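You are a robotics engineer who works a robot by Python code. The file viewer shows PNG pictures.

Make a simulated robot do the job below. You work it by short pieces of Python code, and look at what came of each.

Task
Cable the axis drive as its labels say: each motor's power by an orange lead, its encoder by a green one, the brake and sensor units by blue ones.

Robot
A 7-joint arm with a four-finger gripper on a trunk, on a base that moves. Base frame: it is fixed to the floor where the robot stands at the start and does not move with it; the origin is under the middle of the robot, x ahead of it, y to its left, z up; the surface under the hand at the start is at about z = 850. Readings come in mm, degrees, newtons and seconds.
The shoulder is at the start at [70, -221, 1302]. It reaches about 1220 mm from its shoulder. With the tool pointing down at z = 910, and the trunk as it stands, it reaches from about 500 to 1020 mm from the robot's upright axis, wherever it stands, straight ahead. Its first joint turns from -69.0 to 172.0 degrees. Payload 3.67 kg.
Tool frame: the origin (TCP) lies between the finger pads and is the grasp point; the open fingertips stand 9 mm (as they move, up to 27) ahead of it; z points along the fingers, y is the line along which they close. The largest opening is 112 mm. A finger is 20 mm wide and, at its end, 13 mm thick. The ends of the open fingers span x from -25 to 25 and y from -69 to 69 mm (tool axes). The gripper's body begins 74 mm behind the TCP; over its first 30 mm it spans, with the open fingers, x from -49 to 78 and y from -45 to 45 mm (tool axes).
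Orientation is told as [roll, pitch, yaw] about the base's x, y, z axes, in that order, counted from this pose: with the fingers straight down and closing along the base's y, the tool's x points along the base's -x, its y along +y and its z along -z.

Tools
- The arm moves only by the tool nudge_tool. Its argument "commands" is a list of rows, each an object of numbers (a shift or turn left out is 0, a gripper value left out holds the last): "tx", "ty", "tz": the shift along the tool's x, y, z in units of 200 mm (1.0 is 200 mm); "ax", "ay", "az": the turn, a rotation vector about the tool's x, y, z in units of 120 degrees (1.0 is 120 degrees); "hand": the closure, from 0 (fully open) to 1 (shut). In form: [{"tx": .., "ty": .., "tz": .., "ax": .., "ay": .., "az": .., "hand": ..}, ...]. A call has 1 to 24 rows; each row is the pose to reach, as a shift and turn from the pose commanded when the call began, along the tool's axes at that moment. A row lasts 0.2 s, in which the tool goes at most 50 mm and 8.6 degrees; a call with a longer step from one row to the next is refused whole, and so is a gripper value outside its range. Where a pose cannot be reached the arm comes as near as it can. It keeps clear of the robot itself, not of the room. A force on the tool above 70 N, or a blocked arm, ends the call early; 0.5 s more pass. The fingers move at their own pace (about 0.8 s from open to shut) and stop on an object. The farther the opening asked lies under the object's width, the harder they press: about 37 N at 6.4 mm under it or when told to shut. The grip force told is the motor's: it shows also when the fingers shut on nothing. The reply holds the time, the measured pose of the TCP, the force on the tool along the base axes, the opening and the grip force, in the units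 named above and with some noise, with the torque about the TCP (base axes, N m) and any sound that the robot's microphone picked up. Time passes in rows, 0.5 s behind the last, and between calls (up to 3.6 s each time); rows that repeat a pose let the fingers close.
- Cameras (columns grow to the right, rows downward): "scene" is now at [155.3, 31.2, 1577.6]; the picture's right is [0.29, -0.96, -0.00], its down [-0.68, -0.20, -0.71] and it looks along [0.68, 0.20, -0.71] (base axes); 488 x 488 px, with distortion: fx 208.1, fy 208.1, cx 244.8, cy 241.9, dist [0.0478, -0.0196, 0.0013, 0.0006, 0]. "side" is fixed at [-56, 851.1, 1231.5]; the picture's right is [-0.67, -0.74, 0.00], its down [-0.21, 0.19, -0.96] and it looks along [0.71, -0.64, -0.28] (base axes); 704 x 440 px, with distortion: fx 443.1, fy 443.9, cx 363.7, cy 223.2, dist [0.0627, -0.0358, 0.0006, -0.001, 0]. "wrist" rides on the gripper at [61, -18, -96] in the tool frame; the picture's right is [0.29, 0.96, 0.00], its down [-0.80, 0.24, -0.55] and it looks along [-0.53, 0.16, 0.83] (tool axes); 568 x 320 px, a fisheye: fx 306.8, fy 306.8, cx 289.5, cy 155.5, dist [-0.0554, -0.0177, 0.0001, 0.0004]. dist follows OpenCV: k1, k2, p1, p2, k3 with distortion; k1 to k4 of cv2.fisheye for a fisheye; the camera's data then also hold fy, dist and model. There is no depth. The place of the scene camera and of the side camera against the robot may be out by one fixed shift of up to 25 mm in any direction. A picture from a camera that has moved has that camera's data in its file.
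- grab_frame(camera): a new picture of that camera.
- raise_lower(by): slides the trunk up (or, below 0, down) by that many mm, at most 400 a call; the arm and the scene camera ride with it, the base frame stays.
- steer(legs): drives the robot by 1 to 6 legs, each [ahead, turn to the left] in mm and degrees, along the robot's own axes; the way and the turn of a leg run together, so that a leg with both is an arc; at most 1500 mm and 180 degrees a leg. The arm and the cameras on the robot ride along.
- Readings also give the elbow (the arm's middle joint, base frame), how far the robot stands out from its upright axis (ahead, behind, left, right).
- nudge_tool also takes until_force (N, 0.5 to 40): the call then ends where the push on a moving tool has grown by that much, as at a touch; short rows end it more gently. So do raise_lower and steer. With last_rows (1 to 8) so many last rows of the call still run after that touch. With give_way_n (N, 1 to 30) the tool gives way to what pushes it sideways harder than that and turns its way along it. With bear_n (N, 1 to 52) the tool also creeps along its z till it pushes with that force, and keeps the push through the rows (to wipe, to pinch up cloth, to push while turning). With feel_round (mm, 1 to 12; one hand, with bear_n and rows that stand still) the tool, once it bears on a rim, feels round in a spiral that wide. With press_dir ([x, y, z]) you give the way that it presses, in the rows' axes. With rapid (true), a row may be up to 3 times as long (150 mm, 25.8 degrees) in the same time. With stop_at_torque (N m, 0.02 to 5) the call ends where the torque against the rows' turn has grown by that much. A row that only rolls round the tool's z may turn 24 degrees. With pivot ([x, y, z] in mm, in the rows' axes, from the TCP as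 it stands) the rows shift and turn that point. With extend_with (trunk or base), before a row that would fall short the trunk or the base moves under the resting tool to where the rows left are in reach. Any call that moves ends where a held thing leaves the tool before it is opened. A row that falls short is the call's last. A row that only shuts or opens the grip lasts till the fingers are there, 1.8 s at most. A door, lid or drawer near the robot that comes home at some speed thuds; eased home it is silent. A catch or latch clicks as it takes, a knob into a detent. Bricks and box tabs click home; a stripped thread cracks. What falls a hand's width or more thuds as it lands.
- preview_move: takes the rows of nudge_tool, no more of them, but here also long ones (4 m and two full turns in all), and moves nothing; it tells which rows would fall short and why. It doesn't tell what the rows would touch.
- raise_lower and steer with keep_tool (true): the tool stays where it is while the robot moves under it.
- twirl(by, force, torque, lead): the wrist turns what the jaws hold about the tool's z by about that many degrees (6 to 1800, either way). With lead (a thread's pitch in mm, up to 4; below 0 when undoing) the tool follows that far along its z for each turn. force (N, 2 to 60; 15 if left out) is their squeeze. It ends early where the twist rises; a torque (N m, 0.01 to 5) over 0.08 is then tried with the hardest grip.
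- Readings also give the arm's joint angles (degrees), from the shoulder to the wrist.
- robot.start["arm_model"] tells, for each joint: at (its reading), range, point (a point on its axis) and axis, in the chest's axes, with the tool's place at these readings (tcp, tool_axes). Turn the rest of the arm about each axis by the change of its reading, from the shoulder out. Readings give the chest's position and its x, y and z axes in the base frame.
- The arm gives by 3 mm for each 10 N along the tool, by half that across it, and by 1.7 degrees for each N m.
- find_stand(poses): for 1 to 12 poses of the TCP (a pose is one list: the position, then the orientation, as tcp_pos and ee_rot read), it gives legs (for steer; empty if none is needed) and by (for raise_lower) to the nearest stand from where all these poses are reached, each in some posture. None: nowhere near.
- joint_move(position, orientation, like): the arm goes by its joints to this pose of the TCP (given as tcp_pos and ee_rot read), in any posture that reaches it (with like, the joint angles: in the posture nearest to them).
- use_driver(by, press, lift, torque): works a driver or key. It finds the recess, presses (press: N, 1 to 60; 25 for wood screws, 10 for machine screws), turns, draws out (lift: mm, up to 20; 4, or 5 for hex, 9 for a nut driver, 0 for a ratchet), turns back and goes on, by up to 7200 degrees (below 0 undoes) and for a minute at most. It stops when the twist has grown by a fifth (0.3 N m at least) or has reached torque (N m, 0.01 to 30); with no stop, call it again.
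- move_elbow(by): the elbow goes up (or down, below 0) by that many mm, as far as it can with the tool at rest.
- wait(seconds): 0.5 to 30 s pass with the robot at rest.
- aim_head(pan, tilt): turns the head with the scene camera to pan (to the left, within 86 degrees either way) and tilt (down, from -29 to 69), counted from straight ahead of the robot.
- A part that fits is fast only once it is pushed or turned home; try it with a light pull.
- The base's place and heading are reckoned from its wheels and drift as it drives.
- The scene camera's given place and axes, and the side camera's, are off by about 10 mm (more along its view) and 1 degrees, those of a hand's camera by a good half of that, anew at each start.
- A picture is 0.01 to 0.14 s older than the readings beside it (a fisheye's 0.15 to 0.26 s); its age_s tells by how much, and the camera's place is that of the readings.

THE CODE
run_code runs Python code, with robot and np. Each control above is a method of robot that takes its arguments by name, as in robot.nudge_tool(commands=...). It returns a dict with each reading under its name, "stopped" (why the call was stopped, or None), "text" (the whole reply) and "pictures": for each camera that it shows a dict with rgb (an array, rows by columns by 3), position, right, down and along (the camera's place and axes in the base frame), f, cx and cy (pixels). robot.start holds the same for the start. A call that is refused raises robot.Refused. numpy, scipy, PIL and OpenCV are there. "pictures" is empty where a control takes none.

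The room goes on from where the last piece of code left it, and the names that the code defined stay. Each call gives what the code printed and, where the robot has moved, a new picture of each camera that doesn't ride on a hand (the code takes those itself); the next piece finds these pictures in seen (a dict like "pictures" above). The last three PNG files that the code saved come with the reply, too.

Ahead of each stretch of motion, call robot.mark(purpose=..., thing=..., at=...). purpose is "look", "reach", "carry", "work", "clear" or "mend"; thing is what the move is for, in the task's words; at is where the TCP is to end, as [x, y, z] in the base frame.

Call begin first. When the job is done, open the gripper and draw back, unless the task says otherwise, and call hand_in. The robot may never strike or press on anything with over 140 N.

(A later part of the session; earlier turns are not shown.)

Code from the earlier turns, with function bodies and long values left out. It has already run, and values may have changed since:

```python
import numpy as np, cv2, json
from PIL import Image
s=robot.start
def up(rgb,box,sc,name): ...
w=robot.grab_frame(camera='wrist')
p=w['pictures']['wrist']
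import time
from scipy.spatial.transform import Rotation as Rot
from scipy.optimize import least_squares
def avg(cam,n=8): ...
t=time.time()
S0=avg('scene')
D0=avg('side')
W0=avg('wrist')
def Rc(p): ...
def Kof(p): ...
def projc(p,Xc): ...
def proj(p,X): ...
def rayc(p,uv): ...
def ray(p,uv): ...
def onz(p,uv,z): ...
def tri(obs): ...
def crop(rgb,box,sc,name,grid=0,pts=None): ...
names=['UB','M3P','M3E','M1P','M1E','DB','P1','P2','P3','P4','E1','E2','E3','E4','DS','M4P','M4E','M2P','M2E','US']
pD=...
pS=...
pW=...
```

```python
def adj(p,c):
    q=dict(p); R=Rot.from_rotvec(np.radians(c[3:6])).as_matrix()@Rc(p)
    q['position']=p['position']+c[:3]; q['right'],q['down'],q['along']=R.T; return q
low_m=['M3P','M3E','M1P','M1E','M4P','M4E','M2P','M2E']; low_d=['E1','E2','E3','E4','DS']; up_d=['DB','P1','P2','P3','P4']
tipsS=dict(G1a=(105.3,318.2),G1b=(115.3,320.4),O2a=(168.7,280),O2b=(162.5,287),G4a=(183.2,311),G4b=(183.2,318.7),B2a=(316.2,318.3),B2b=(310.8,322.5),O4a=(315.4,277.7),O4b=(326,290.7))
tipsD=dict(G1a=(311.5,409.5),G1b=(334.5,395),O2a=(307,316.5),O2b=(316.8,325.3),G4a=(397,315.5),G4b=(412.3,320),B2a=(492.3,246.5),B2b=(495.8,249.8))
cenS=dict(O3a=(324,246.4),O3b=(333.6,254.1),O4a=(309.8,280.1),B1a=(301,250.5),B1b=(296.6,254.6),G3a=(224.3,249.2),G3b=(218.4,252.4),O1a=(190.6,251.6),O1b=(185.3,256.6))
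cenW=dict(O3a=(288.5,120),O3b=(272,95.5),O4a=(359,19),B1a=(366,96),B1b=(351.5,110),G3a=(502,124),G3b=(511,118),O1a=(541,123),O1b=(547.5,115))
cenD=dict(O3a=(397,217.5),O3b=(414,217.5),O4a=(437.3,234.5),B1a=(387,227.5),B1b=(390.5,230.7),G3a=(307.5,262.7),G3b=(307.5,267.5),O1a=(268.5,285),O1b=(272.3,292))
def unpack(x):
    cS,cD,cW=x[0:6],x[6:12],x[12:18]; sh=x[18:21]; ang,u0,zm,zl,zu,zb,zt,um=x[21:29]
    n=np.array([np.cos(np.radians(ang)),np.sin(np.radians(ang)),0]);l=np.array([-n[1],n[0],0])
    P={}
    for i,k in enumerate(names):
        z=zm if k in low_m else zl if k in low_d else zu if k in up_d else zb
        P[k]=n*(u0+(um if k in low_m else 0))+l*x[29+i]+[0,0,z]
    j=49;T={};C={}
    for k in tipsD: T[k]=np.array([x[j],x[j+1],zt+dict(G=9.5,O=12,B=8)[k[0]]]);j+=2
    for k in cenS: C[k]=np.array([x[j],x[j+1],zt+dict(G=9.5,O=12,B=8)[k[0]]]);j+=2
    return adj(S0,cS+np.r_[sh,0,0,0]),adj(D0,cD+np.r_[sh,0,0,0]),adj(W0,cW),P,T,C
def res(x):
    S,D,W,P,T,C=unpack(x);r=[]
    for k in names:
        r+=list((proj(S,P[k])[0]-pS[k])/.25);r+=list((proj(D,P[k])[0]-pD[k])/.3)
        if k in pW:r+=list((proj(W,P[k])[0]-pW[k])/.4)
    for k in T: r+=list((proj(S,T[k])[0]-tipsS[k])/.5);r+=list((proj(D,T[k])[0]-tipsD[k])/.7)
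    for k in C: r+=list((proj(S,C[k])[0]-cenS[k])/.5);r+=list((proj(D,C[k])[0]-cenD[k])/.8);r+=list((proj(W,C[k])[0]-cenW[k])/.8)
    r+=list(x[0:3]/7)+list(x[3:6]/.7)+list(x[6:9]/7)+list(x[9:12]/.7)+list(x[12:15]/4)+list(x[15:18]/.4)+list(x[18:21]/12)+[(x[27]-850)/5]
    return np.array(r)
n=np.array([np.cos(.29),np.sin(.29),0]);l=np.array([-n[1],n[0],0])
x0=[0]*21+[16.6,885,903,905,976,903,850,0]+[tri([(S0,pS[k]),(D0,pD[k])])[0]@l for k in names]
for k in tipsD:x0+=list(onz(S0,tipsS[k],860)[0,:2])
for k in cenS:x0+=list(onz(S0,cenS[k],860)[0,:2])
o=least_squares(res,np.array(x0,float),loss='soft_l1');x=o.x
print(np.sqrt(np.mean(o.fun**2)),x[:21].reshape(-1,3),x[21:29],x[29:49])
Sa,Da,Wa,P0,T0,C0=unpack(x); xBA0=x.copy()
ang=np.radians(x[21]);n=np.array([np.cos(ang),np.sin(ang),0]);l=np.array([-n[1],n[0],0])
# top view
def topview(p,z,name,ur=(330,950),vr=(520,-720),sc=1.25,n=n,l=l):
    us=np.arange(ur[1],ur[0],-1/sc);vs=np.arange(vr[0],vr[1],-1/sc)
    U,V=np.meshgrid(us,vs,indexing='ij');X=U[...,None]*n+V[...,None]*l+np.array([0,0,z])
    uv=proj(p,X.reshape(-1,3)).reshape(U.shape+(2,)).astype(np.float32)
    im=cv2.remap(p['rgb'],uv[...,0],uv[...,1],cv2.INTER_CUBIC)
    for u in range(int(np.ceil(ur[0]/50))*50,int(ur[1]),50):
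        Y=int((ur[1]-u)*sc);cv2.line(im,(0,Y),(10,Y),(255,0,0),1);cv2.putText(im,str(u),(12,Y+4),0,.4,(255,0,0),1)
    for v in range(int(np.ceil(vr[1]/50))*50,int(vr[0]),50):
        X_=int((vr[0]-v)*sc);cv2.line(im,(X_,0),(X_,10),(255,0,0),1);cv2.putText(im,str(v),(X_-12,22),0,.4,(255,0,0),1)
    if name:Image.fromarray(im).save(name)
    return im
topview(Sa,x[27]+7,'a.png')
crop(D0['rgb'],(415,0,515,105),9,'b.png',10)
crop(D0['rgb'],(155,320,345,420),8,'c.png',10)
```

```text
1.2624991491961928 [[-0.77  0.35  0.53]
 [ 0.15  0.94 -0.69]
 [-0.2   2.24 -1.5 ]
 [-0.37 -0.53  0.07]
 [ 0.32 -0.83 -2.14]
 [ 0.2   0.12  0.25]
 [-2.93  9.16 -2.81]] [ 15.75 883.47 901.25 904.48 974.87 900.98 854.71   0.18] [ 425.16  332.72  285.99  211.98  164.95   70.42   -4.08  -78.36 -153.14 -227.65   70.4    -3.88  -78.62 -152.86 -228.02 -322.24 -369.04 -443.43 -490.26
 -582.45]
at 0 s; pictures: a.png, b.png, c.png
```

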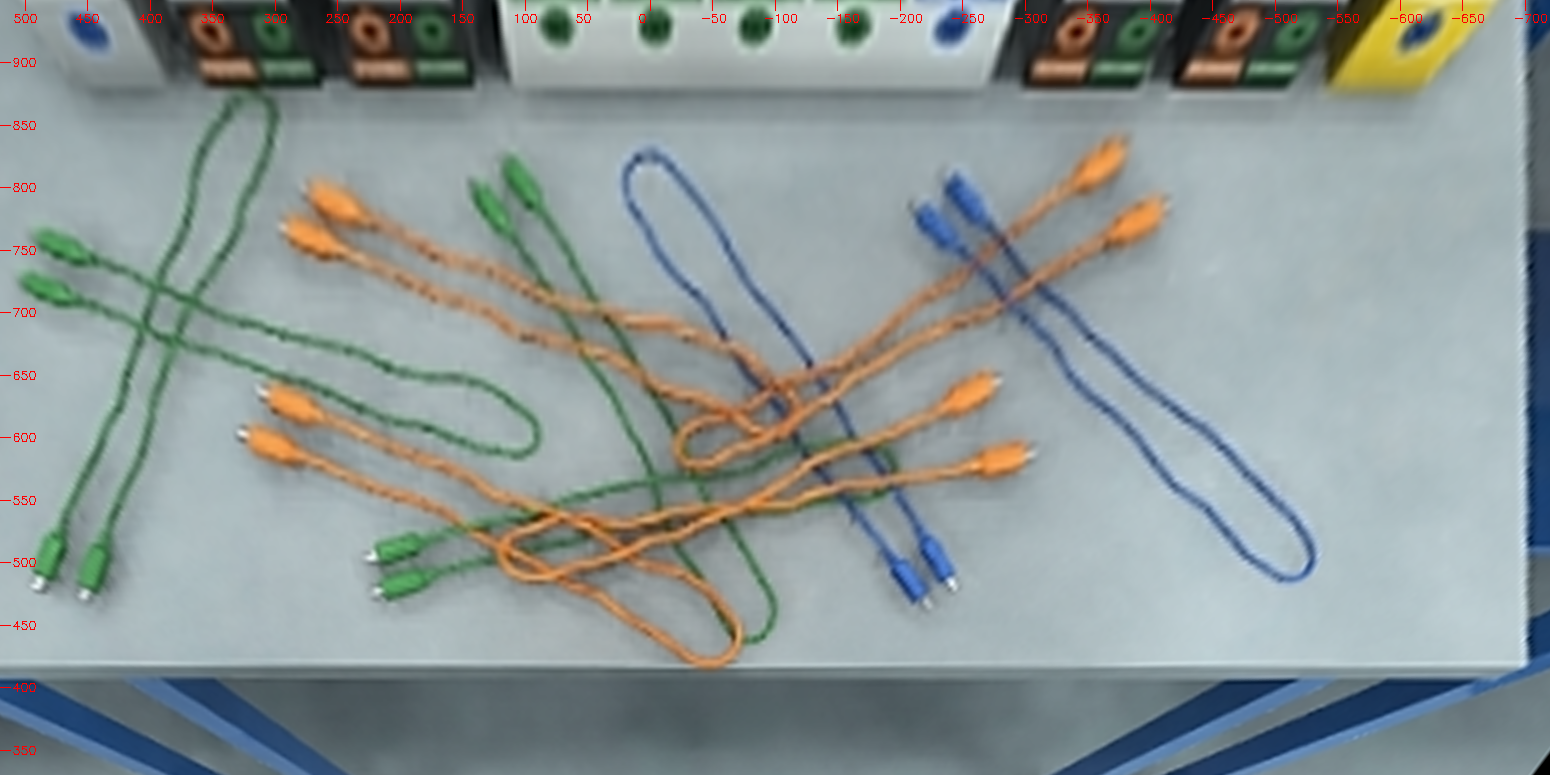

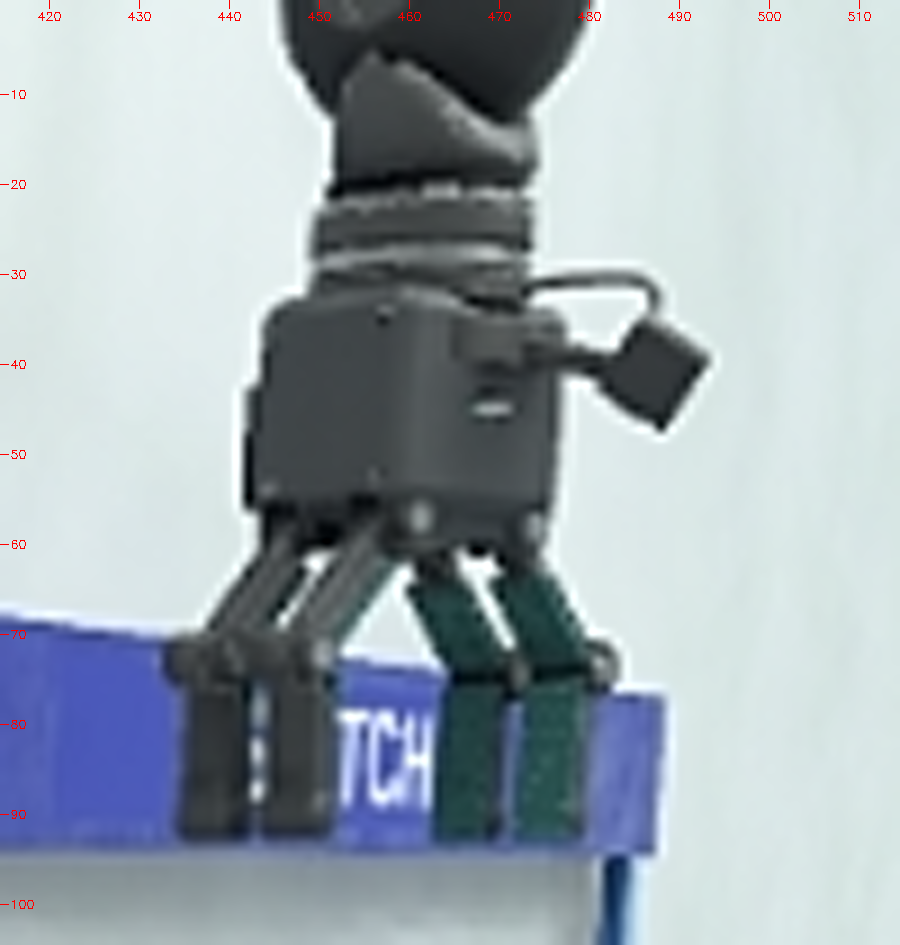

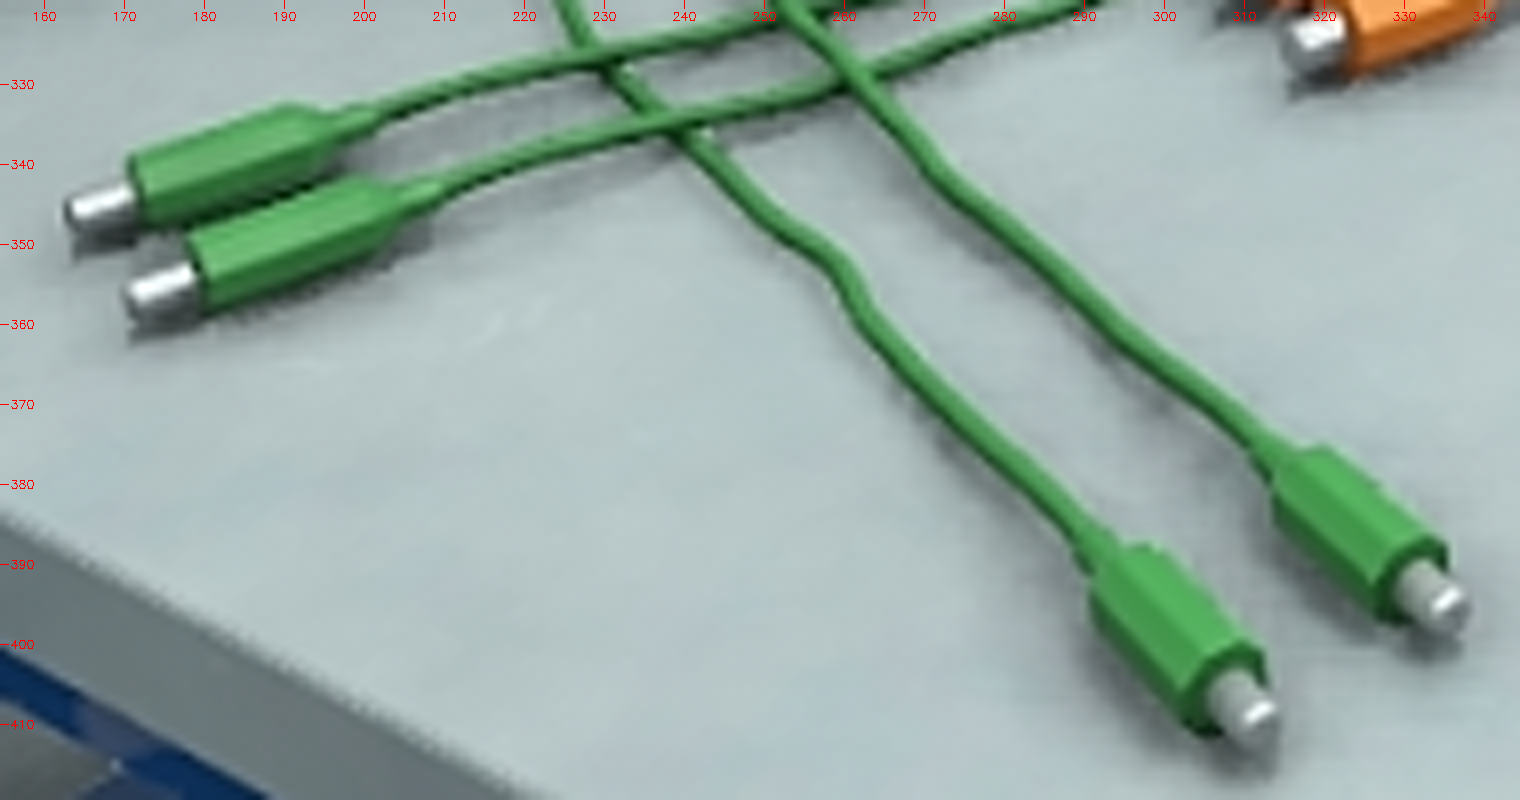

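```python
crop(W0['rgb'],(250,0,568,140),5,'a.png',20)
crop(D0['rgb'],(320,222,505,312),8,'b.png',10)
def uvz(u,v,z): return n*u+l*v+np.array([0,0,z])
def touvz(X): X=np.atleast_2d(X); return np.stack([X@n,X@l,X[:,2]],1)
def onu(p,uv,u,n_=None):
    n_=n if n_ is None else n_
    r=ray(p,uv);return p['position']+r*((u-p['position']@n_)/(r@n_))[:,None]
crop(D0['rgb'],(95,160,290,330),6,'c.png',10)
# motor plate corners
for nm,a,b,c in [('M4 plate fr-right top',(384.5,166),(337.3,210),(263.8,209)),('M4 plate fr-left',None,(314.8,210),(328.5,210.5))]:
    ob=[(Sa,b),(Wa,c)]+([(Da,a)] if a else [])
    X,e=tri(ob);print(nm,touvz(X),e)
print('drive top',touvz(onu(Da,[(274.5,178.5),(363,159)],883.5)))
print('drive bottom',touvz(onu(Da,[(278.3,259.5),(363.5,223.5)],883.5)))
```

```text
M4 plate fr-right top [[ 881.76 -390.9  1020.13]] [array([0.2, 0.7]), array([0.7, 2.5]), array([0.2, 0.1])]
M4 plate fr-left [[ 885.1  -297.45 1018.08]] [array([0.2, 0.7]), array([0.7, 2.1])]
drive top [[ 883.5   110.58 1053.52]
 [ 883.5  -263.77 1056.67]]
drive bottom [[ 883.5   113.06  859.24]
 [ 883.5  -265.95  858.25]]
at 0 s; pictures: a.png, b.png, c.png
```

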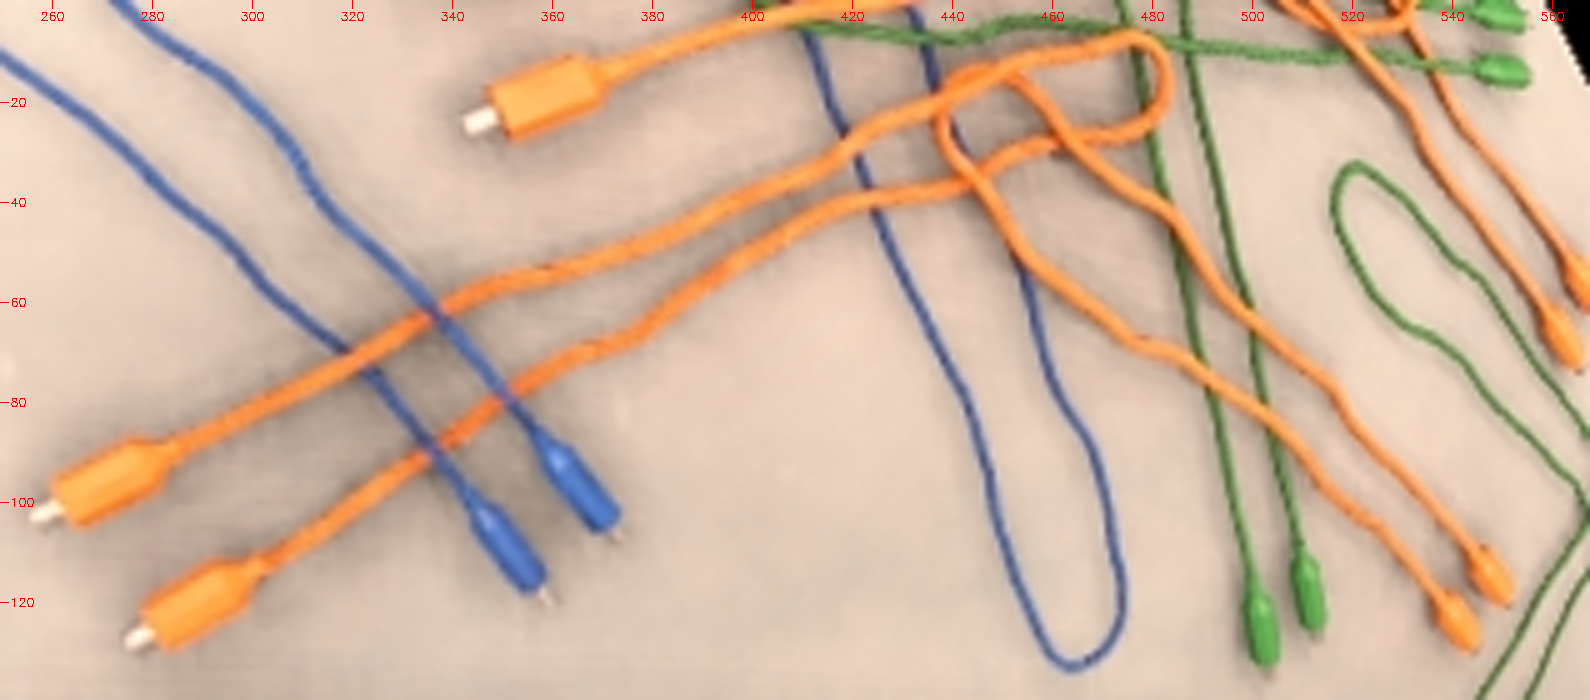

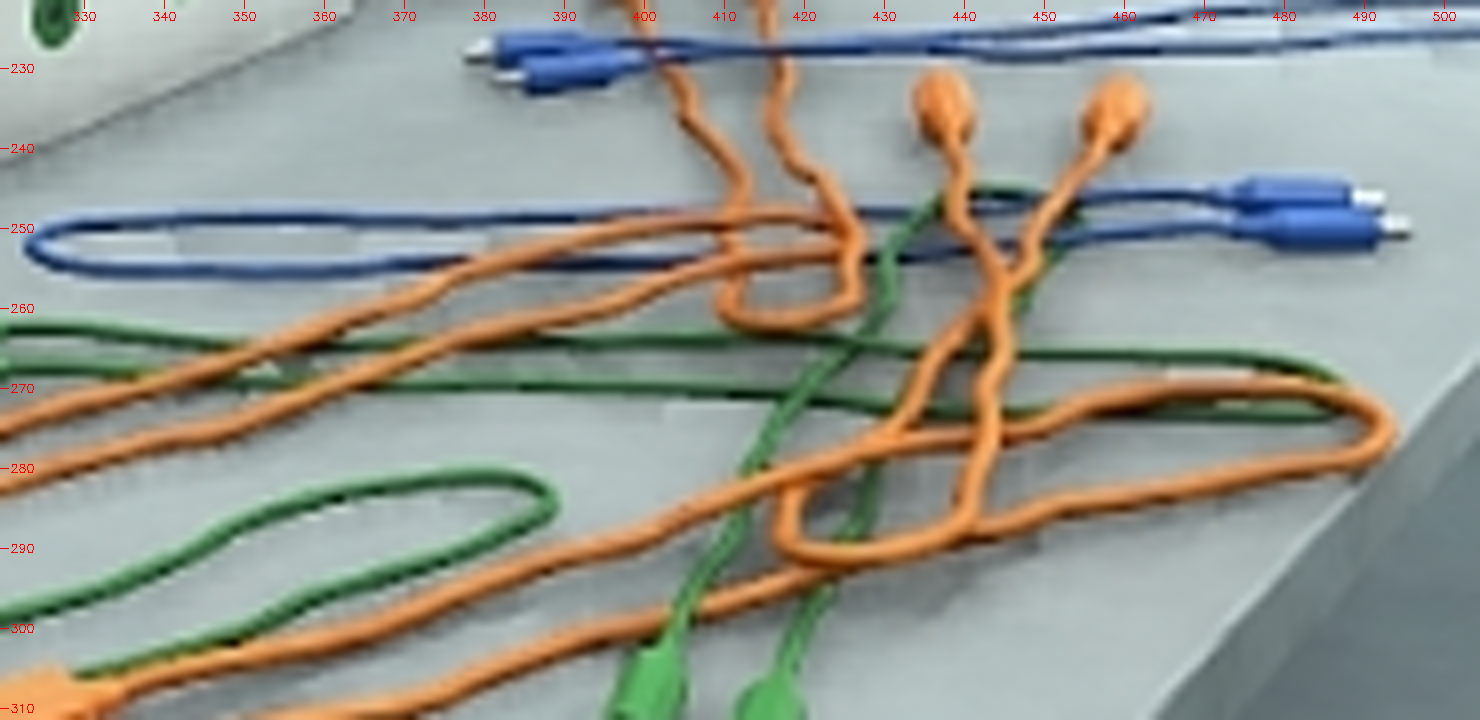

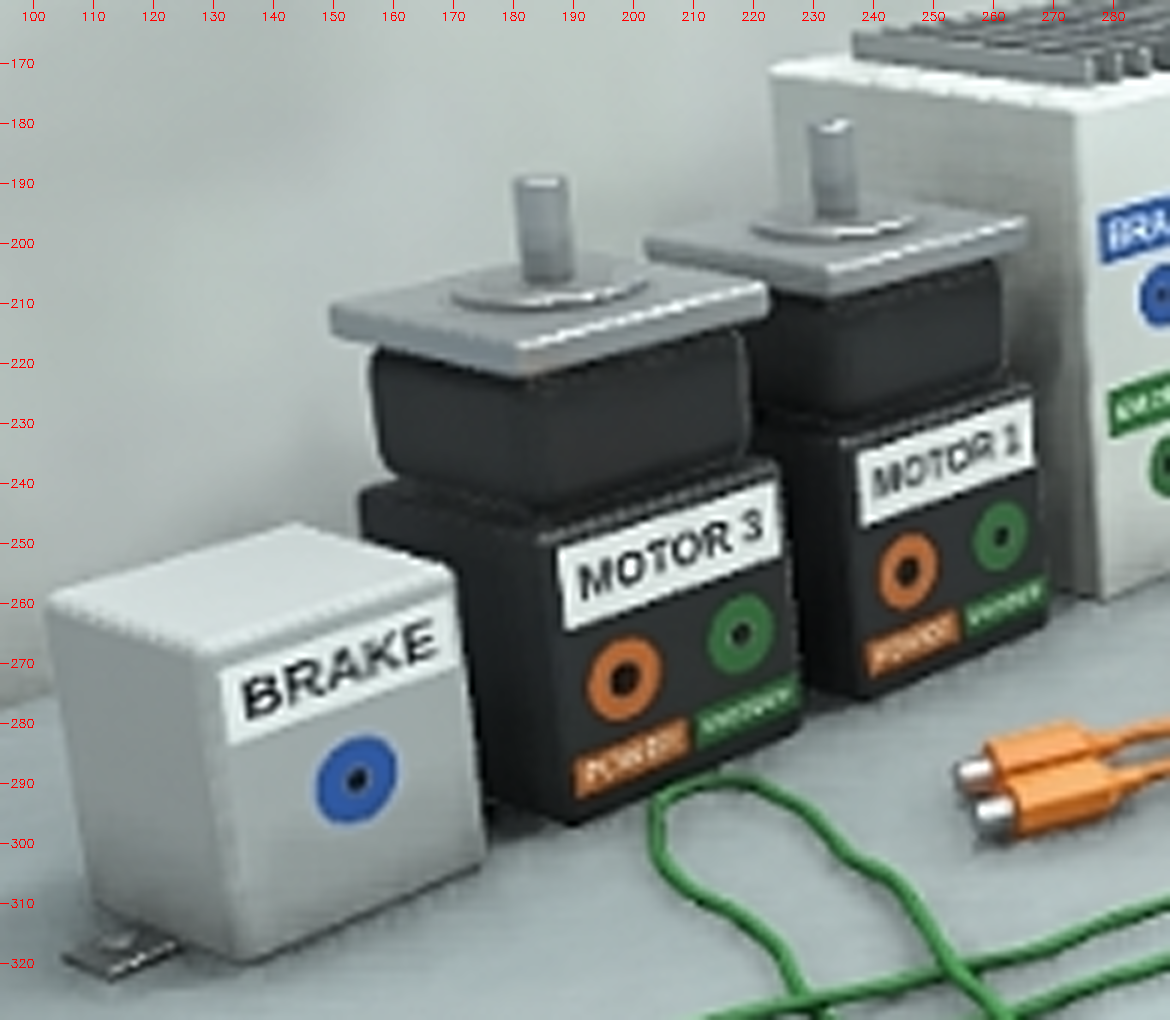

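```python
am=robot.start['arm_model']
AX=np.array(am['axis']);AX/=np.linalg.norm(AX,axis=1)[:,None];PT=np.array(am['point']);Q0=np.array(am['at']);RG=np.array(am['range'])
R0=np.diag([-1.,1,-1])
def fk(q):
    R=np.eye(3);t=np.zeros(3);pts=[]
    for i in range(7):
        pts.append(R@PT[i]+t)
        Ri=Rot.from_rotvec(AX[i]*np.radians(q[i]-Q0[i])).as_matrix()
        t=t+R@(PT[i]-Ri@PT[i]);R=R@Ri
    return R@np.array(am['tcp'])+t,R@np.array(am['tool_axes']).T,np.array(pts)
def Rof(rpy): return Rot.from_euler('xyz',rpy,degrees=True).as_matrix()@R0
def rpyof(R): return Rot.from_matrix(R@R0).as_euler('xyz',degrees=True)
def Rz(a): return Rot.from_euler('z',a,degrees=True).as_matrix()
def ik(p,R,head,cz,q0,base=(0,0)):
    Rb=Rz(head);pc=Rb.T@(p-np.array([base[0],base[1],cz]));Rc_=Rb.T@R
    def f(q):
        a,b,_=fk(q);return np.r_[a-pc,Rot.from_matrix(b.T@Rc_).as_rotvec()*300,(q-q0)*0.01]
    o=least_squares(f,np.clip(q0,RG[:,0]+.1,RG[:,1]-.1),bounds=(RG[:,0],RG[:,1]))
    return o.x,np.linalg.norm(o.fun[:6])
TA=15.75
PL=dict(G1a=(505,481,162),G2a=(752,473,68),G2b=(718,483,68),G3a=(803,102,30),G4b=(482,200,107),O1a=(789,255,60),O2b=(594,305,65),O3a=(818,-360,-48),O4b=(583,-283,-78),B1a=(793,-250,38),B2a=(502,-228,-152),B2b=(483,-207,-145),
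 UB=(840,425,0),M3P=(840,333,0),E1=(840,70,0),US=(840,-582,0))
for head,cz in [(0,1302),(20,1302),(30,1302),(40,1302)]:
    print('head',head,cz)
    for k,(u,v,a) in PL.items():
        z=885 if k[0] in 'GOB' else 925
        p=uvz(u,v,z);R=Rof([0,-6,a+TA])
        sh=Rz(head)@np.array([70,-221,0]);az=np.degrees(np.arctan2(p[1]-sh[1],p[0]-sh[0]))
        q0=Q0.copy();q0[0]=120;q0[6]=np.clip(-(a+TA-az),-170,170)
        q,e=ik(p,R,head,cz,q0)
        w=p-R[:,2]*221
        print('  ',k,np.round(q),round(e,1),'dist',round(np.linalg.norm(w-sh-[0,0,cz])))
poses=[list(uvz(u,v,885 if k[0] in 'GOB' else 925))+[0,-6,a+TA] for k,(u,v,a) in PL.items() if k in ('G1a','G2a','G2b','G4b','O3a','O4b','B2a','B2b','UB','US','E1')]
print(robot.find_stand(poses=[[float(a) for a in p] for p in poses])['text'])
```

```text
head 0 1302
   G1a [  57.  -23.   90.   81. -117.  -86.  -75.] 88.9 dist 898
   G2a [  68.  -23.   90.   62. -113.  -69.    2.] 119.6 dist 1023
   G2b [  67.  -23.   90.   65. -115.  -71.    5.] 116.4 dist 1006
   G3a [109. -23.  33.  70. -38. -39.  15.] 0.0 dist 863
   G4b [115. -23.  50. 106. -71. -32. -12.] 0.0 dist 662
   O1a [ 89. -23.  63.  55. -75. -62.  -1.] 0.0 dist 922
   O2b [ 96. -23.  62.  83. -82. -55.  22.] 0.0 dist 799
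   O3a [113.  -8.   2.  77.  -6. -31.  45.] 0.0 dist 827
   O4b [126. -15.   4. 114.  -2.  -9.  79.] 0.0 dist 605
   B1a [116.  -8.  11.  84.  -5. -27. -38.] 0.0 dist 793
   B2a [128. -16.   9. 122.  -3. -10. 157.] 0.0 dist 552
   B2b [129. -18.  11. 124.  -3.  -8. 153.] 0.0 dist 534
   UB [  74.  -23.   90.   57. -112.  -71.   65.] 124.9 dist 1054
   M3P [  76.  -23.   90.   52. -110.  -77.   60.] 61.3 dist 999
   E1 [111. -23.  31.  66. -34. -44.  40.] 0.0 dist 878
   US [110.  10.   2.  62.  -4. -42. -22.] 0.0 dist 896
head 20 1302
   G1a [ 96. -23.  59.  74. -67. -58. -70.] 0.0 dist 841
   G2a [ 88. -23.  59.  43. -68. -63.  -1.] 0.0 dist 957
   G2b [ 90. -23.  58.  49. -68. -61.   3.] 0.0 dist 941
   G3a [117. -15.  11.  85.  -6. -25.  -2.] 0.0 dist 786
   G4b [127. -23.  31. 116. -41.  -9. -27.] 0.0 dist 596
   O1a [113. -23.  16.  73.  -7. -33. -23.] 0.0 dist 848
   O2b [120. -23.  33.  95. -41. -24.  12.] 0.0 dist 732
   O3a [119.  11.  -9.  91.  -3. -23.  42.] 0.0 dist 754
   O4b [126.   2.  -9. 124.  -0.  -1.  75.] 0.0 dist 532
   B1a [121.  11.  -0.  97.  -4. -19. -40.] 0.0 dist 718
   B2a [127.   1.  -4. 131.  -1.  -1. 154.] 0.0 dist 479
   B2b [127.  -2.  -2. 134.  -1.   2. 150.] 0.0 dist 461
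   UB [ 85. -23.  69.  30. -81. -73.  58.] 0.1 dist 984
   M3P [105. -23.  27.  53. -31. -51.  52.] 0.0 dist 927
   E1 [119. -15.   9.  83.  -6. -30.  26.] 0.0 dist 800
   US [120.  30. -11.  76.  -3. -34. -26.] 0.0 dist 833
head 30 1302
   G1a [111. -23.  41.  81. -40. -41. -78.] 0.0 dist 808
   G2a [104. -23.  24.  55. -22. -45. -11.] 0.0 dist 919
   G2b [105. -23.  28.  60. -27. -43.  -6.] 0.0 dist 904
   G3a [119.  -6.   6.  92.  -5. -21.  -3.] 0.0 dist 747
   G4b [129. -20.  22. 121.  -5.  -3. -58.] 0.0 dist 560
   O1a [115. -14.  13.  81.  -6. -28. -23.] 0.0 dist 809
   O2b [124. -23.  21. 101. -12. -15.  -9.] 0.0 dist 696
   O3a [122.  20. -16.  96.  -2. -19.  39.] 0.0 dist 723
   O4b [128.  12. -16. 129.   0.   3.  73.] 0.0 dist 501
   B1a [124.  21.  -8. 102.  -3. -15. -42.] 0.0 dist 685
   B2a [128.  11. -12. 136.  -1.   4. 151.] 0.0 dist 447
   B2b [127.   8. -10. 138.  -1.   6. 148.] 0.0 dist 428
   UB [104. -23.  16.  47. -18. -52.  50.] 0.0 dist 946
   M3P [112. -21.  10.  64.  -7. -42.  42.] 0.0 dist 888
   E1 [121.  -6.   3.  90.  -5. -26.  25.] 0.0 dist 761
   US [126.  40. -21.  81.  -1. -31. -29.] 0.0 dist 810
head 40 1302
   G1a [118. -23.  27.  88. -14. -31. -93.] 0.0 dist 772
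   G2a [109. -18.  13.  66.  -6. -37. -18.] 0.0 dist 881
   G2b [111. -20.  14.  69.  -6. -35. -16.] 0.0 dist 865
   G3a [121.   3.   1.  98.  -4. -16.  -4.] 0.0 dist 709
   G4b [128. -13.  16. 126.  -5.   2. -58.] 0.0 dist 523
   O1a [117.  -5.   8.  88.  -5. -24. -24.] 0.0 dist 770
   O2b [125. -16.  14. 107.  -5. -11. -15.] 0.0 dist 657
   O3a [127.  30. -24. 100.  -1. -16.  35.] 0.0 dist 698
   O4b [131.  23. -25. 132.  -0.   7.  69.] 0.0 dist 475
   B1a [129.  31. -17. 107.  -3. -12. -45.] 0.0 dist 657
   B2a [129.  21. -21. 139.  -1.   8. 148.] 0.0 dist 420
   B2b [128.  18. -18. 142.  -1.  11. 144.] 0.0 dist 400
   UB [109. -16.   7.  59.  -7. -45.  47.] 0.0 dist 906
   M3P [115. -12.   6.  73.  -6. -37.  42.] 0.0 dist 848
   E1 [123.   3.  -3.  96.  -4. -21.  24.] 0.0 dist 723
   US [135.  48. -34.  84.   2. -30. -34.] 0.0 dist 794
legs: [[0.0, 63.4], [167.7, 0.0], [0.0, -48.4]]
by: 0.0
at 0 s; pictures: scene, side
```

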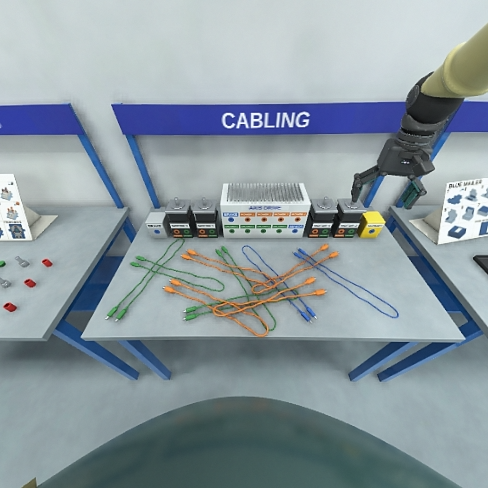

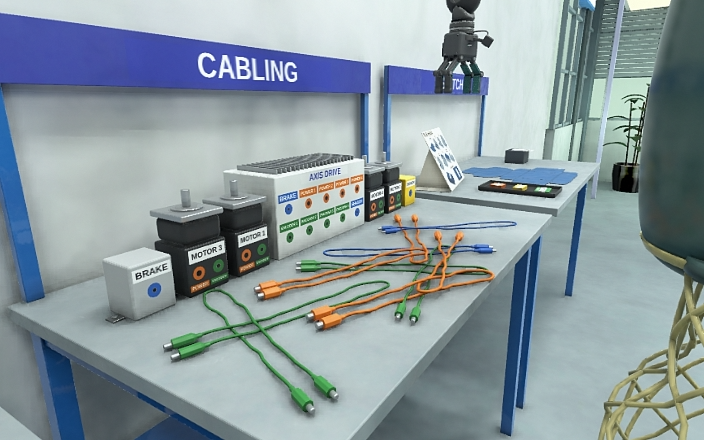

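```python
pe=Rz(32)@np.array([713.7,-173.4,1241.6])
robot.mark(purpose='reach',thing='green encoder lead',at=[float(a) for a in pe])
r=robot.steer(legs=[[0,32]]);print(r['text'])
robot.mark(purpose='look',thing='axis drive and leads',at=[float(a) for a in r['tcp_pos']])
r=robot.aim_head(pan=-16,tilt=47);print(r['text']);print(r.keys())
last=r
W1=avg('wrist',3);crop(W1['rgb'],(0,0,568,320),3,'a.png',20)
print({k:v for k,v in W1.items() if k!='rgb'})
```

```text
time: 2.2
tcp_pos: [699.9, 223.7, 1241.9]
ee_rot: [-0.1, 0.1, 31.3]
contact_force: [-0.7, 0.1, -0.1]
torque: [-0.01, 0.02, -0.01]
width: 112.0
grasp_force: 0.0
joint angles: [153.9, 1.1, 6.3, 105.5, -5.0, -48.8, 8.4]
elbow: [402.2, -23.3, 1753.8]
trunk travel left (down, up): [-750.0, 90.0]
robot x, y, heading: [-0.1, -0.5, 31.2]
stands out: [774.0, 280.0, 300.0, 300.0]
chest position: [0.1, 0.2, 1301.4]
chest axes: [[0.8543, 0.5197, -0.0005], [-0.5197, 0.8543, -0.0001], [0.0003, 0.0003, 1.0]]
head pan, tilt: [16.7, 45.0]
time: 3.6
tcp_pos: [699.9, 220.7, 1241.0]
ee_rot: [-0.1, 0.0, 31.3]
contact_force: [0.3, -0.4, -0.2]
torque: [-0.02, 0.02, 0.0]
width: 112.0
grasp_force: 0.1
joint angles: [153.9, 1.1, 6.3, 105.4, -5.0, -48.8, 8.4]
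elbow: [402.2, -23.3, 1753.8]
trunk travel left (down, up): [-750.0, 90.0]
robot x, y, heading: [-0.1, -0.6, 31.2]
stands out: [773.0, 280.0, 300.0, 300.0]
chest position: [0.9, -0.6, 1301.4]
chest axes: [[0.8547, 0.5192, -0.0002], [-0.5192, 0.8547, 0.0003], [0.0003, -0.0001, 1.0]]
head pan, tilt: [-16.0, 47.0]
dict_keys(['stopped', 'text', 'time', 'tcp_pos', 'ee_rot', 'contact_force', 'torque', 'width', 'grasp_force', 'joint angles', 'elbow', 'trunk travel left (down, up)', 'robot x, y, heading', 'stands out', 'chest position', 'chest axes', 'head pan, tilt', 'pictures'])
{'position': array([ 657. ,  174.2, 1337.3]), 'right': array([-0.74,  0.67,  0.  ]), 'down': array([0.56, 0.62, 0.55]), 'along': array([ 0.37,  0.41, -0.83]), 'f': 306.8, 'cx': 289.5, 'cy': 155.5, 'fy': 306.8, 'dist': array([-0.06, -0.02,  0.  ,  0.  ]), 'model': 'fisheye', 'age_s': 0.205, 'sd': array([0., 0., 0.])}
at 4 s; pictures: scene, side, a.png
```

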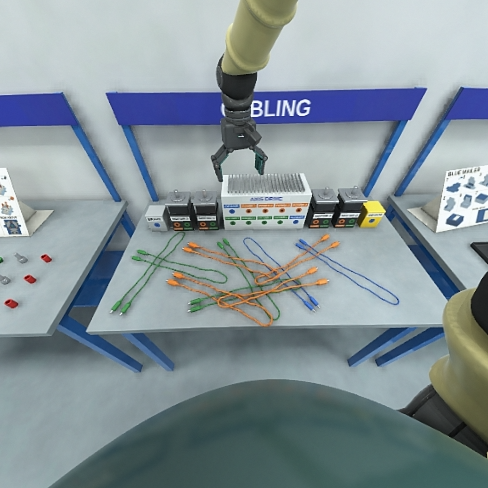

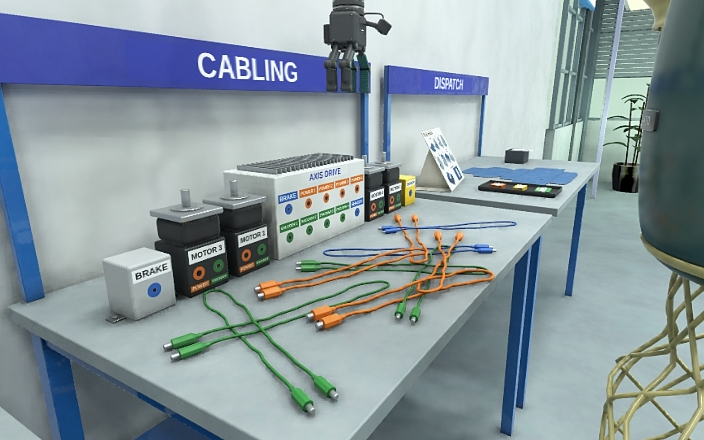

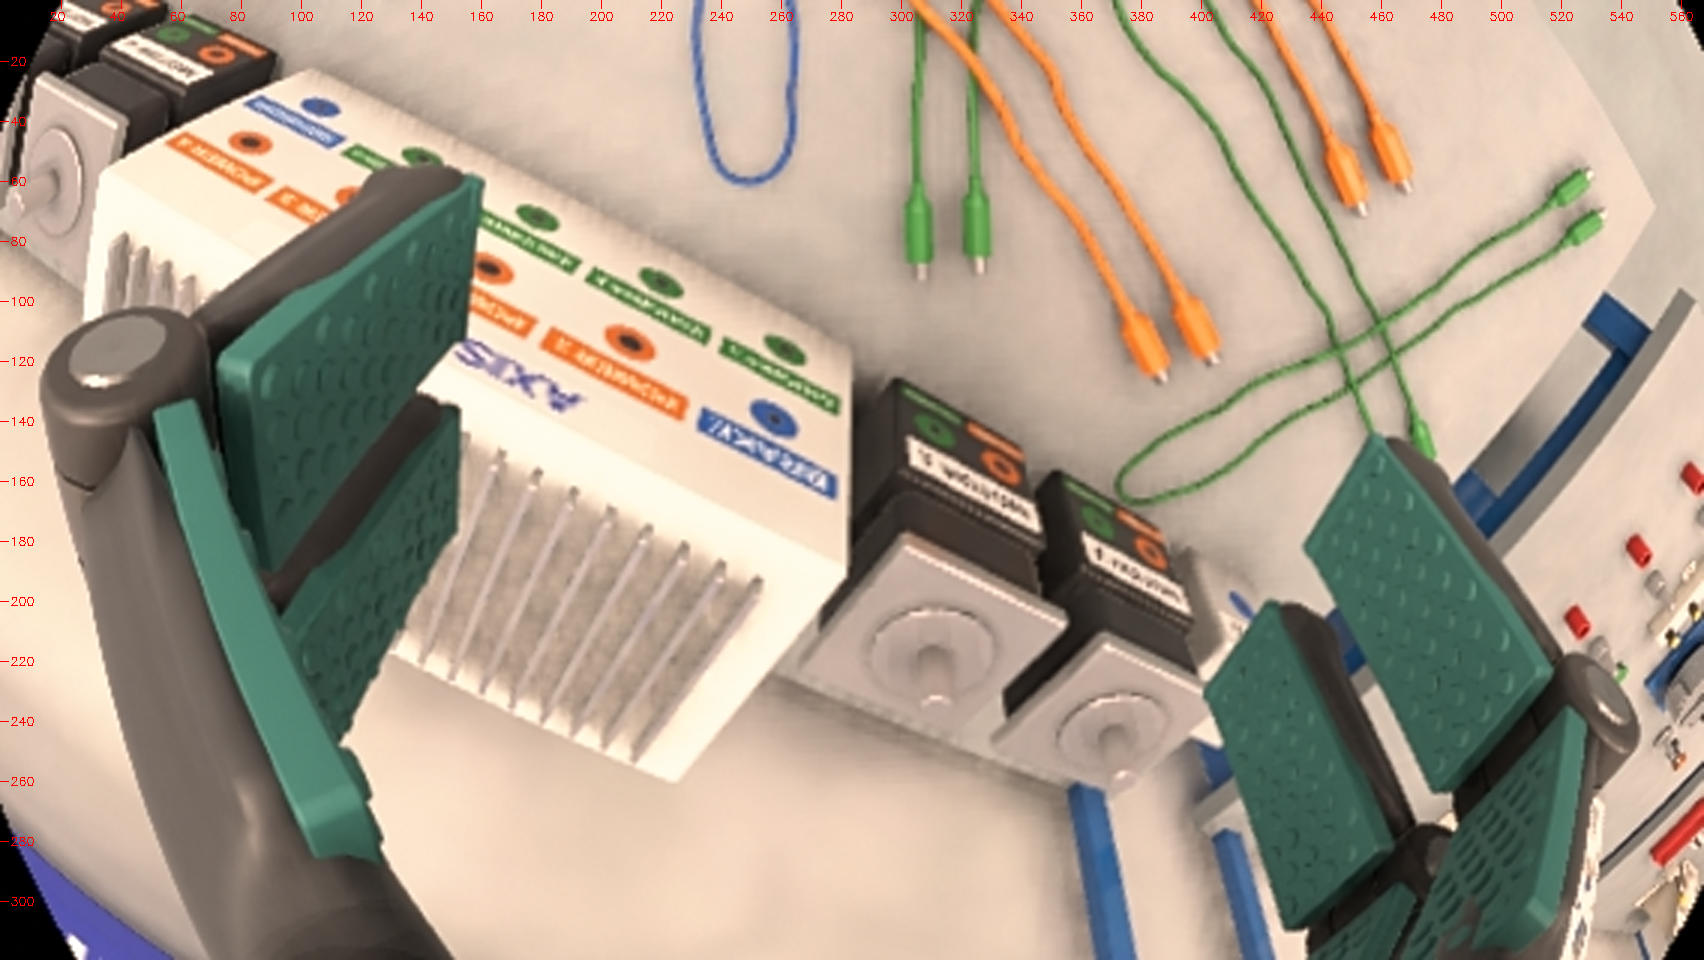

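```python
from scipy.ndimage import map_coordinates, gaussian_filter
COL={k:('O' if k[0]=='P' or k[-1]=='P' else 'G' if k[0]=='E' or k[-1]=='E' else 'B') for k in names}
def score(rgb,c):
    a=rgb.astype(float);R,G,B=a[...,0],a[...,1],a[...,2];s=R+G+B+30
    if c=='O': return (R-B)/s*3-0.45
    if c=='G': return (G-np.maximum(R,B))/s*8
    return (B-R)/s*4
def sample(p,X):
    uv=proj(p,X.reshape(-1,3));im=p['rgb'].astype(float)
    out=np.stack([map_coordinates(im[...,c],[uv[:,1],uv[:,0]],order=1,cval=np.nan) for c in range(3)],-1)
    return out.reshape(X.shape[:-1]+(3,))
Z=np.array([0,0,1.])
def ring(p,X,c,l_,win=10,dbg=None):
    Xc=(X-p['position'])@Rc(p)
    if Xc[2]<20: return None
    uv=proj(p,X)[0];H,Wd=p['rgb'].shape[:2]
    if not(2<uv[0]<Wd-2 and 2<uv[1]<H-2): return None
    g=np.arange(-win-16,win+16.1,1.);A,B=np.meshgrid(g,g)
    P=sample(p,X+A[...,None]*l_+B[...,None]*Z);s=np.clip(np.nan_to_num(score(P,c)),0,.5).astype(np.float32)
    gg=np.arange(-16,16.1,1.);rr=np.hypot(*np.meshgrid(gg,gg));T=((rr>6)&(rr<13)).astype(np.float32)-((rr>15)&(rr<19))*1.0
    m=cv2.matchTemplate(s,T.astype(np.float32),cv2.TM_CCORR);j,i=np.unravel_index(m.argmax(),m.shape)
    if m.max()<40: return None
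    c0=np.array([i-win,j-win],float);th=np.linspace(0,2*np.pi,72,endpoint=False);rs=np.arange(7,21,.25)
    for it in range(3):
        A=c0[0]+np.outer(np.cos(th),rs);B=c0[1]+np.outer(np.sin(th),rs)
        P=sample(p,X+A[...,None]*l_+B[...,None]*Z)
        cr=np.nanmedian(P[:,(rs>8)&(rs<11)].reshape(-1,3),0);cb=np.nanmedian(P[:,(rs>17)&(rs<19.5)].reshape(-1,3),0)
        al=(P-cb)@(cr-cb)/((cr-cb)@(cr-cb)+1e-9);pts=[]
        for k in range(72):
            a=al[k];idx=np.where((a[:-1]>=.5)&(a[1:]<.5)&(rs[:-1]>10.5)&(rs[:-1]<18.5))[0]
            if len(idx)==0: continue
            q=idx[0]
            if np.linalg.norm(P[k,max(q-12,0)]-cr)>.45*np.linalg.norm(cr-cb) or np.linalg.norm(P[k,min(q+10,len(rs)-1)]-cb)>.45*np.linalg.norm(cr-cb): continue
            r_=rs[q]+.25*(a[q]-.5)/(a[q]-a[q+1]);pts.append(c0+r_*np.array([np.cos(th[k]),np.sin(th[k])]))
        if len(pts)<25: return None
        pts=np.array(pts);o=least_squares(lambda x:np.hypot(*(pts-x[:2]).T)-x[2],[*c0,14.],loss='cauchy',f_scale=.4);c0=o.x[:2]
    inl=int((abs(o.fun)<.8).sum())
    Xn=X+c0[0]*l_+c0[1]*Z
    return dict(uv=proj(p,Xn)[0],off=c0,r=o.x[2],n=inl,rms=float(np.sqrt(np.mean(o.fun[abs(o.fun)<.8]**2))) if inl else 9)
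cW0=np.r_[(xBA0[12:15])@Rc(W0),Rc(W0).T@xBA0[15:18]]   # mount correction in camera axes
def fixW(p,c=None):
    c=CW if c is None else c
    q=dict(p);R=Rc(p);q['position']=p['position']+R@c[:3]
    q['right'],q['down'],q['along']=(R@Rot.from_rotvec(np.radians(c[3:6])).as_matrix()).T;return q
CW=cW0.copy();SOCK=dict(P0)
for nm,p in (('W0',W0),('W1',W1)):
    for k in names:
        d=ring(fixW(p),SOCK[k],COL[k],l,win=14)
        if d: print(nm,k,d['uv'],d['off'],round(d['r'],1),d['n'],round(d['rms'],2))
S1=avg('scene',4);D1=avg('side',4)
for nm,p in (('S0',Sa),('D0',Da)):
    for k in names:
        d=ring(p,SOCK[k],COL[k],l,win=6)
        if d: print(nm,k,d['uv'],d['off'],round(d['r'],1),d['n'],round(d['rms'],2))
crop(D1['rgb'],(310,0,410,105),9,'b.png',10)
```

```text
W0 UB [565.25 165.27] [0.48 0.72] 13.0 40 0.42
W0 M3E [542.81 165.9 ] [1.42 1.5 ] 13.2 49 0.37
W0 M1E [515.87 166.01] [0.92 0.73] 13.6 67 0.39
W0 DB [504.79 187.64] [0.46 1.01] 12.6 54 0.18
W0 P3 [411.55 191.91] [0.22 0.94] 12.7 72 0.25
W0 P4 [369.75 192.7 ] [0.28 0.83] 12.8 72 0.22
W0 E1 [489.69 167.  ] [0.44 0.79] 12.4 49 0.33
W0 E3 [434.22 167.14] [0.27 0.68] 12.5 63 0.26
W0 E4 [399.77 166.99] [-0.19  0.43] 12.6 72 0.35
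W0 DS [361.32 166.83] [0.36 0.64] 12.5 72 0.27
W0 M4P [308.11 165.37] [-0.08  0.86] 13.6 65 0.36
W0 M4E [281.39 165.01] [0.34 0.87] 13.2 72 0.31
W0 M2P [238.8  164.28] [0.22 0.79] 13.6 71 0.27
W0 M2E [213.11 163.87] [0.52 1.05] 13.2 72 0.31
W0 US [165.9  162.57] [0.19 0.79] 12.7 72 0.22
W1 UB [413.39 201.33] [ 3.48 -7.83] 12.9 54 0.34
W1 M3E [365.58 173.75] [ 1.34 -6.85] 13.2 64 0.38
W1 M1E [311.17 142.99] [-0.98 -6.  ] 13.1 64 0.42
W1 DB [257.58 139.13] [-2.53 -4.54] 12.7 72 0.19
W1 P1 [209.59 113.82] [-3.4  -4.23] 12.9 72 0.18
W1 P2 [162.4  89. ] [-4.29 -3.74] 12.7 47 0.23
W1 P4 [83.01 47.13] [-5.05 -2.97] 12.8 72 0.2
W1 E1 [261.4  116.17] [-2.66 -6.13] 12.8 71 0.34
W1 E2 [219.96  93.85] [-3.59 -5.59] 12.9 69 0.24
W1 E3 [178.79  72.13] [-4.2  -5.05] 12.7 70 0.25
W1 E4 [140.41  52.41] [-4.95 -4.39] 12.6 47 0.26
W1 DS [106.43  35.28] [-4.94 -4.08] 12.6 72 0.27
W1 M4E [57.21 10.93] [-5.81 -2.65] 13.3 65 0.4
S0 UB [156.64 231.33] [-0.14 -0.9 ] 13.0 67 0.28
S0 DB [230.59 219.28] [-0.18 -1.43] 13.1 66 0.29
S0 P3 [280.42 219.06] [-0.61 -0.97] 13.2 60 0.35
S0 E1 [231.39 230.71] [ 0.02 -1.13] 12.8 55 0.34
S0 E2 [247.11 230.69] [-0.38 -1.2 ] 12.9 55 0.28
S0 E3 [262.9  230.63] [-0.5 -1. ] 12.8 60 0.25
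S0 E4 [278.58 230.59] [-0.37 -1.  ] 13.2 62 0.41
S0 DS [294.43 230.59] [ 0.21 -1.25] 13.0 64 0.36
S0 US [371.3  230.92] [-0.72 -1.16] 13.0 59 0.37
D0 UB [154.02 289.58] [-0.13  0.2 ] 12.9 72 0.21
D0 M3P [198.66 272.65] [-0.59 -0.17] 13.2 72 0.17
D0 M3E [218.06 265.24] [-0.34 -0.09] 13.2 72 0.2
D0 M1P [245.89 254.71] [-0.91 -0.17] 13.3 72 0.16
D0 M1E [261.33 248.84] [-0.01 -0.18] 13.1 71 0.23
D0 DB [288.21 208.79] [-0.15 -0.31] 12.8 72 0.26
D0 P1 [308.06 202.9 ] [-0.03 -0.39] 12.9 67 0.33
D0 P2 [325.85 197.55] [-0.2 -0.3] 12.8 72 0.31
D0 P3 [341.93 192.73] [-0.03 -0.28] 12.8 72 0.29
D0 E1 [289.52 236.98] [ 0.05 -0.44] 12.6 67 0.39
D0 E2 [309.08 229.63] [-0.46 -0.52] 12.8 67 0.35
D0 E3 [326.57 223.02] [-0.27 -0.48] 12.9 67 0.3
D0 E4 [342.21 217.18] [ 0.14 -0.69] 12.9 70 0.33
D0 DS [356.71 211.71] [-0.09 -0.7 ] 12.6 70 0.28
at 4 s; pictures: b.png
```

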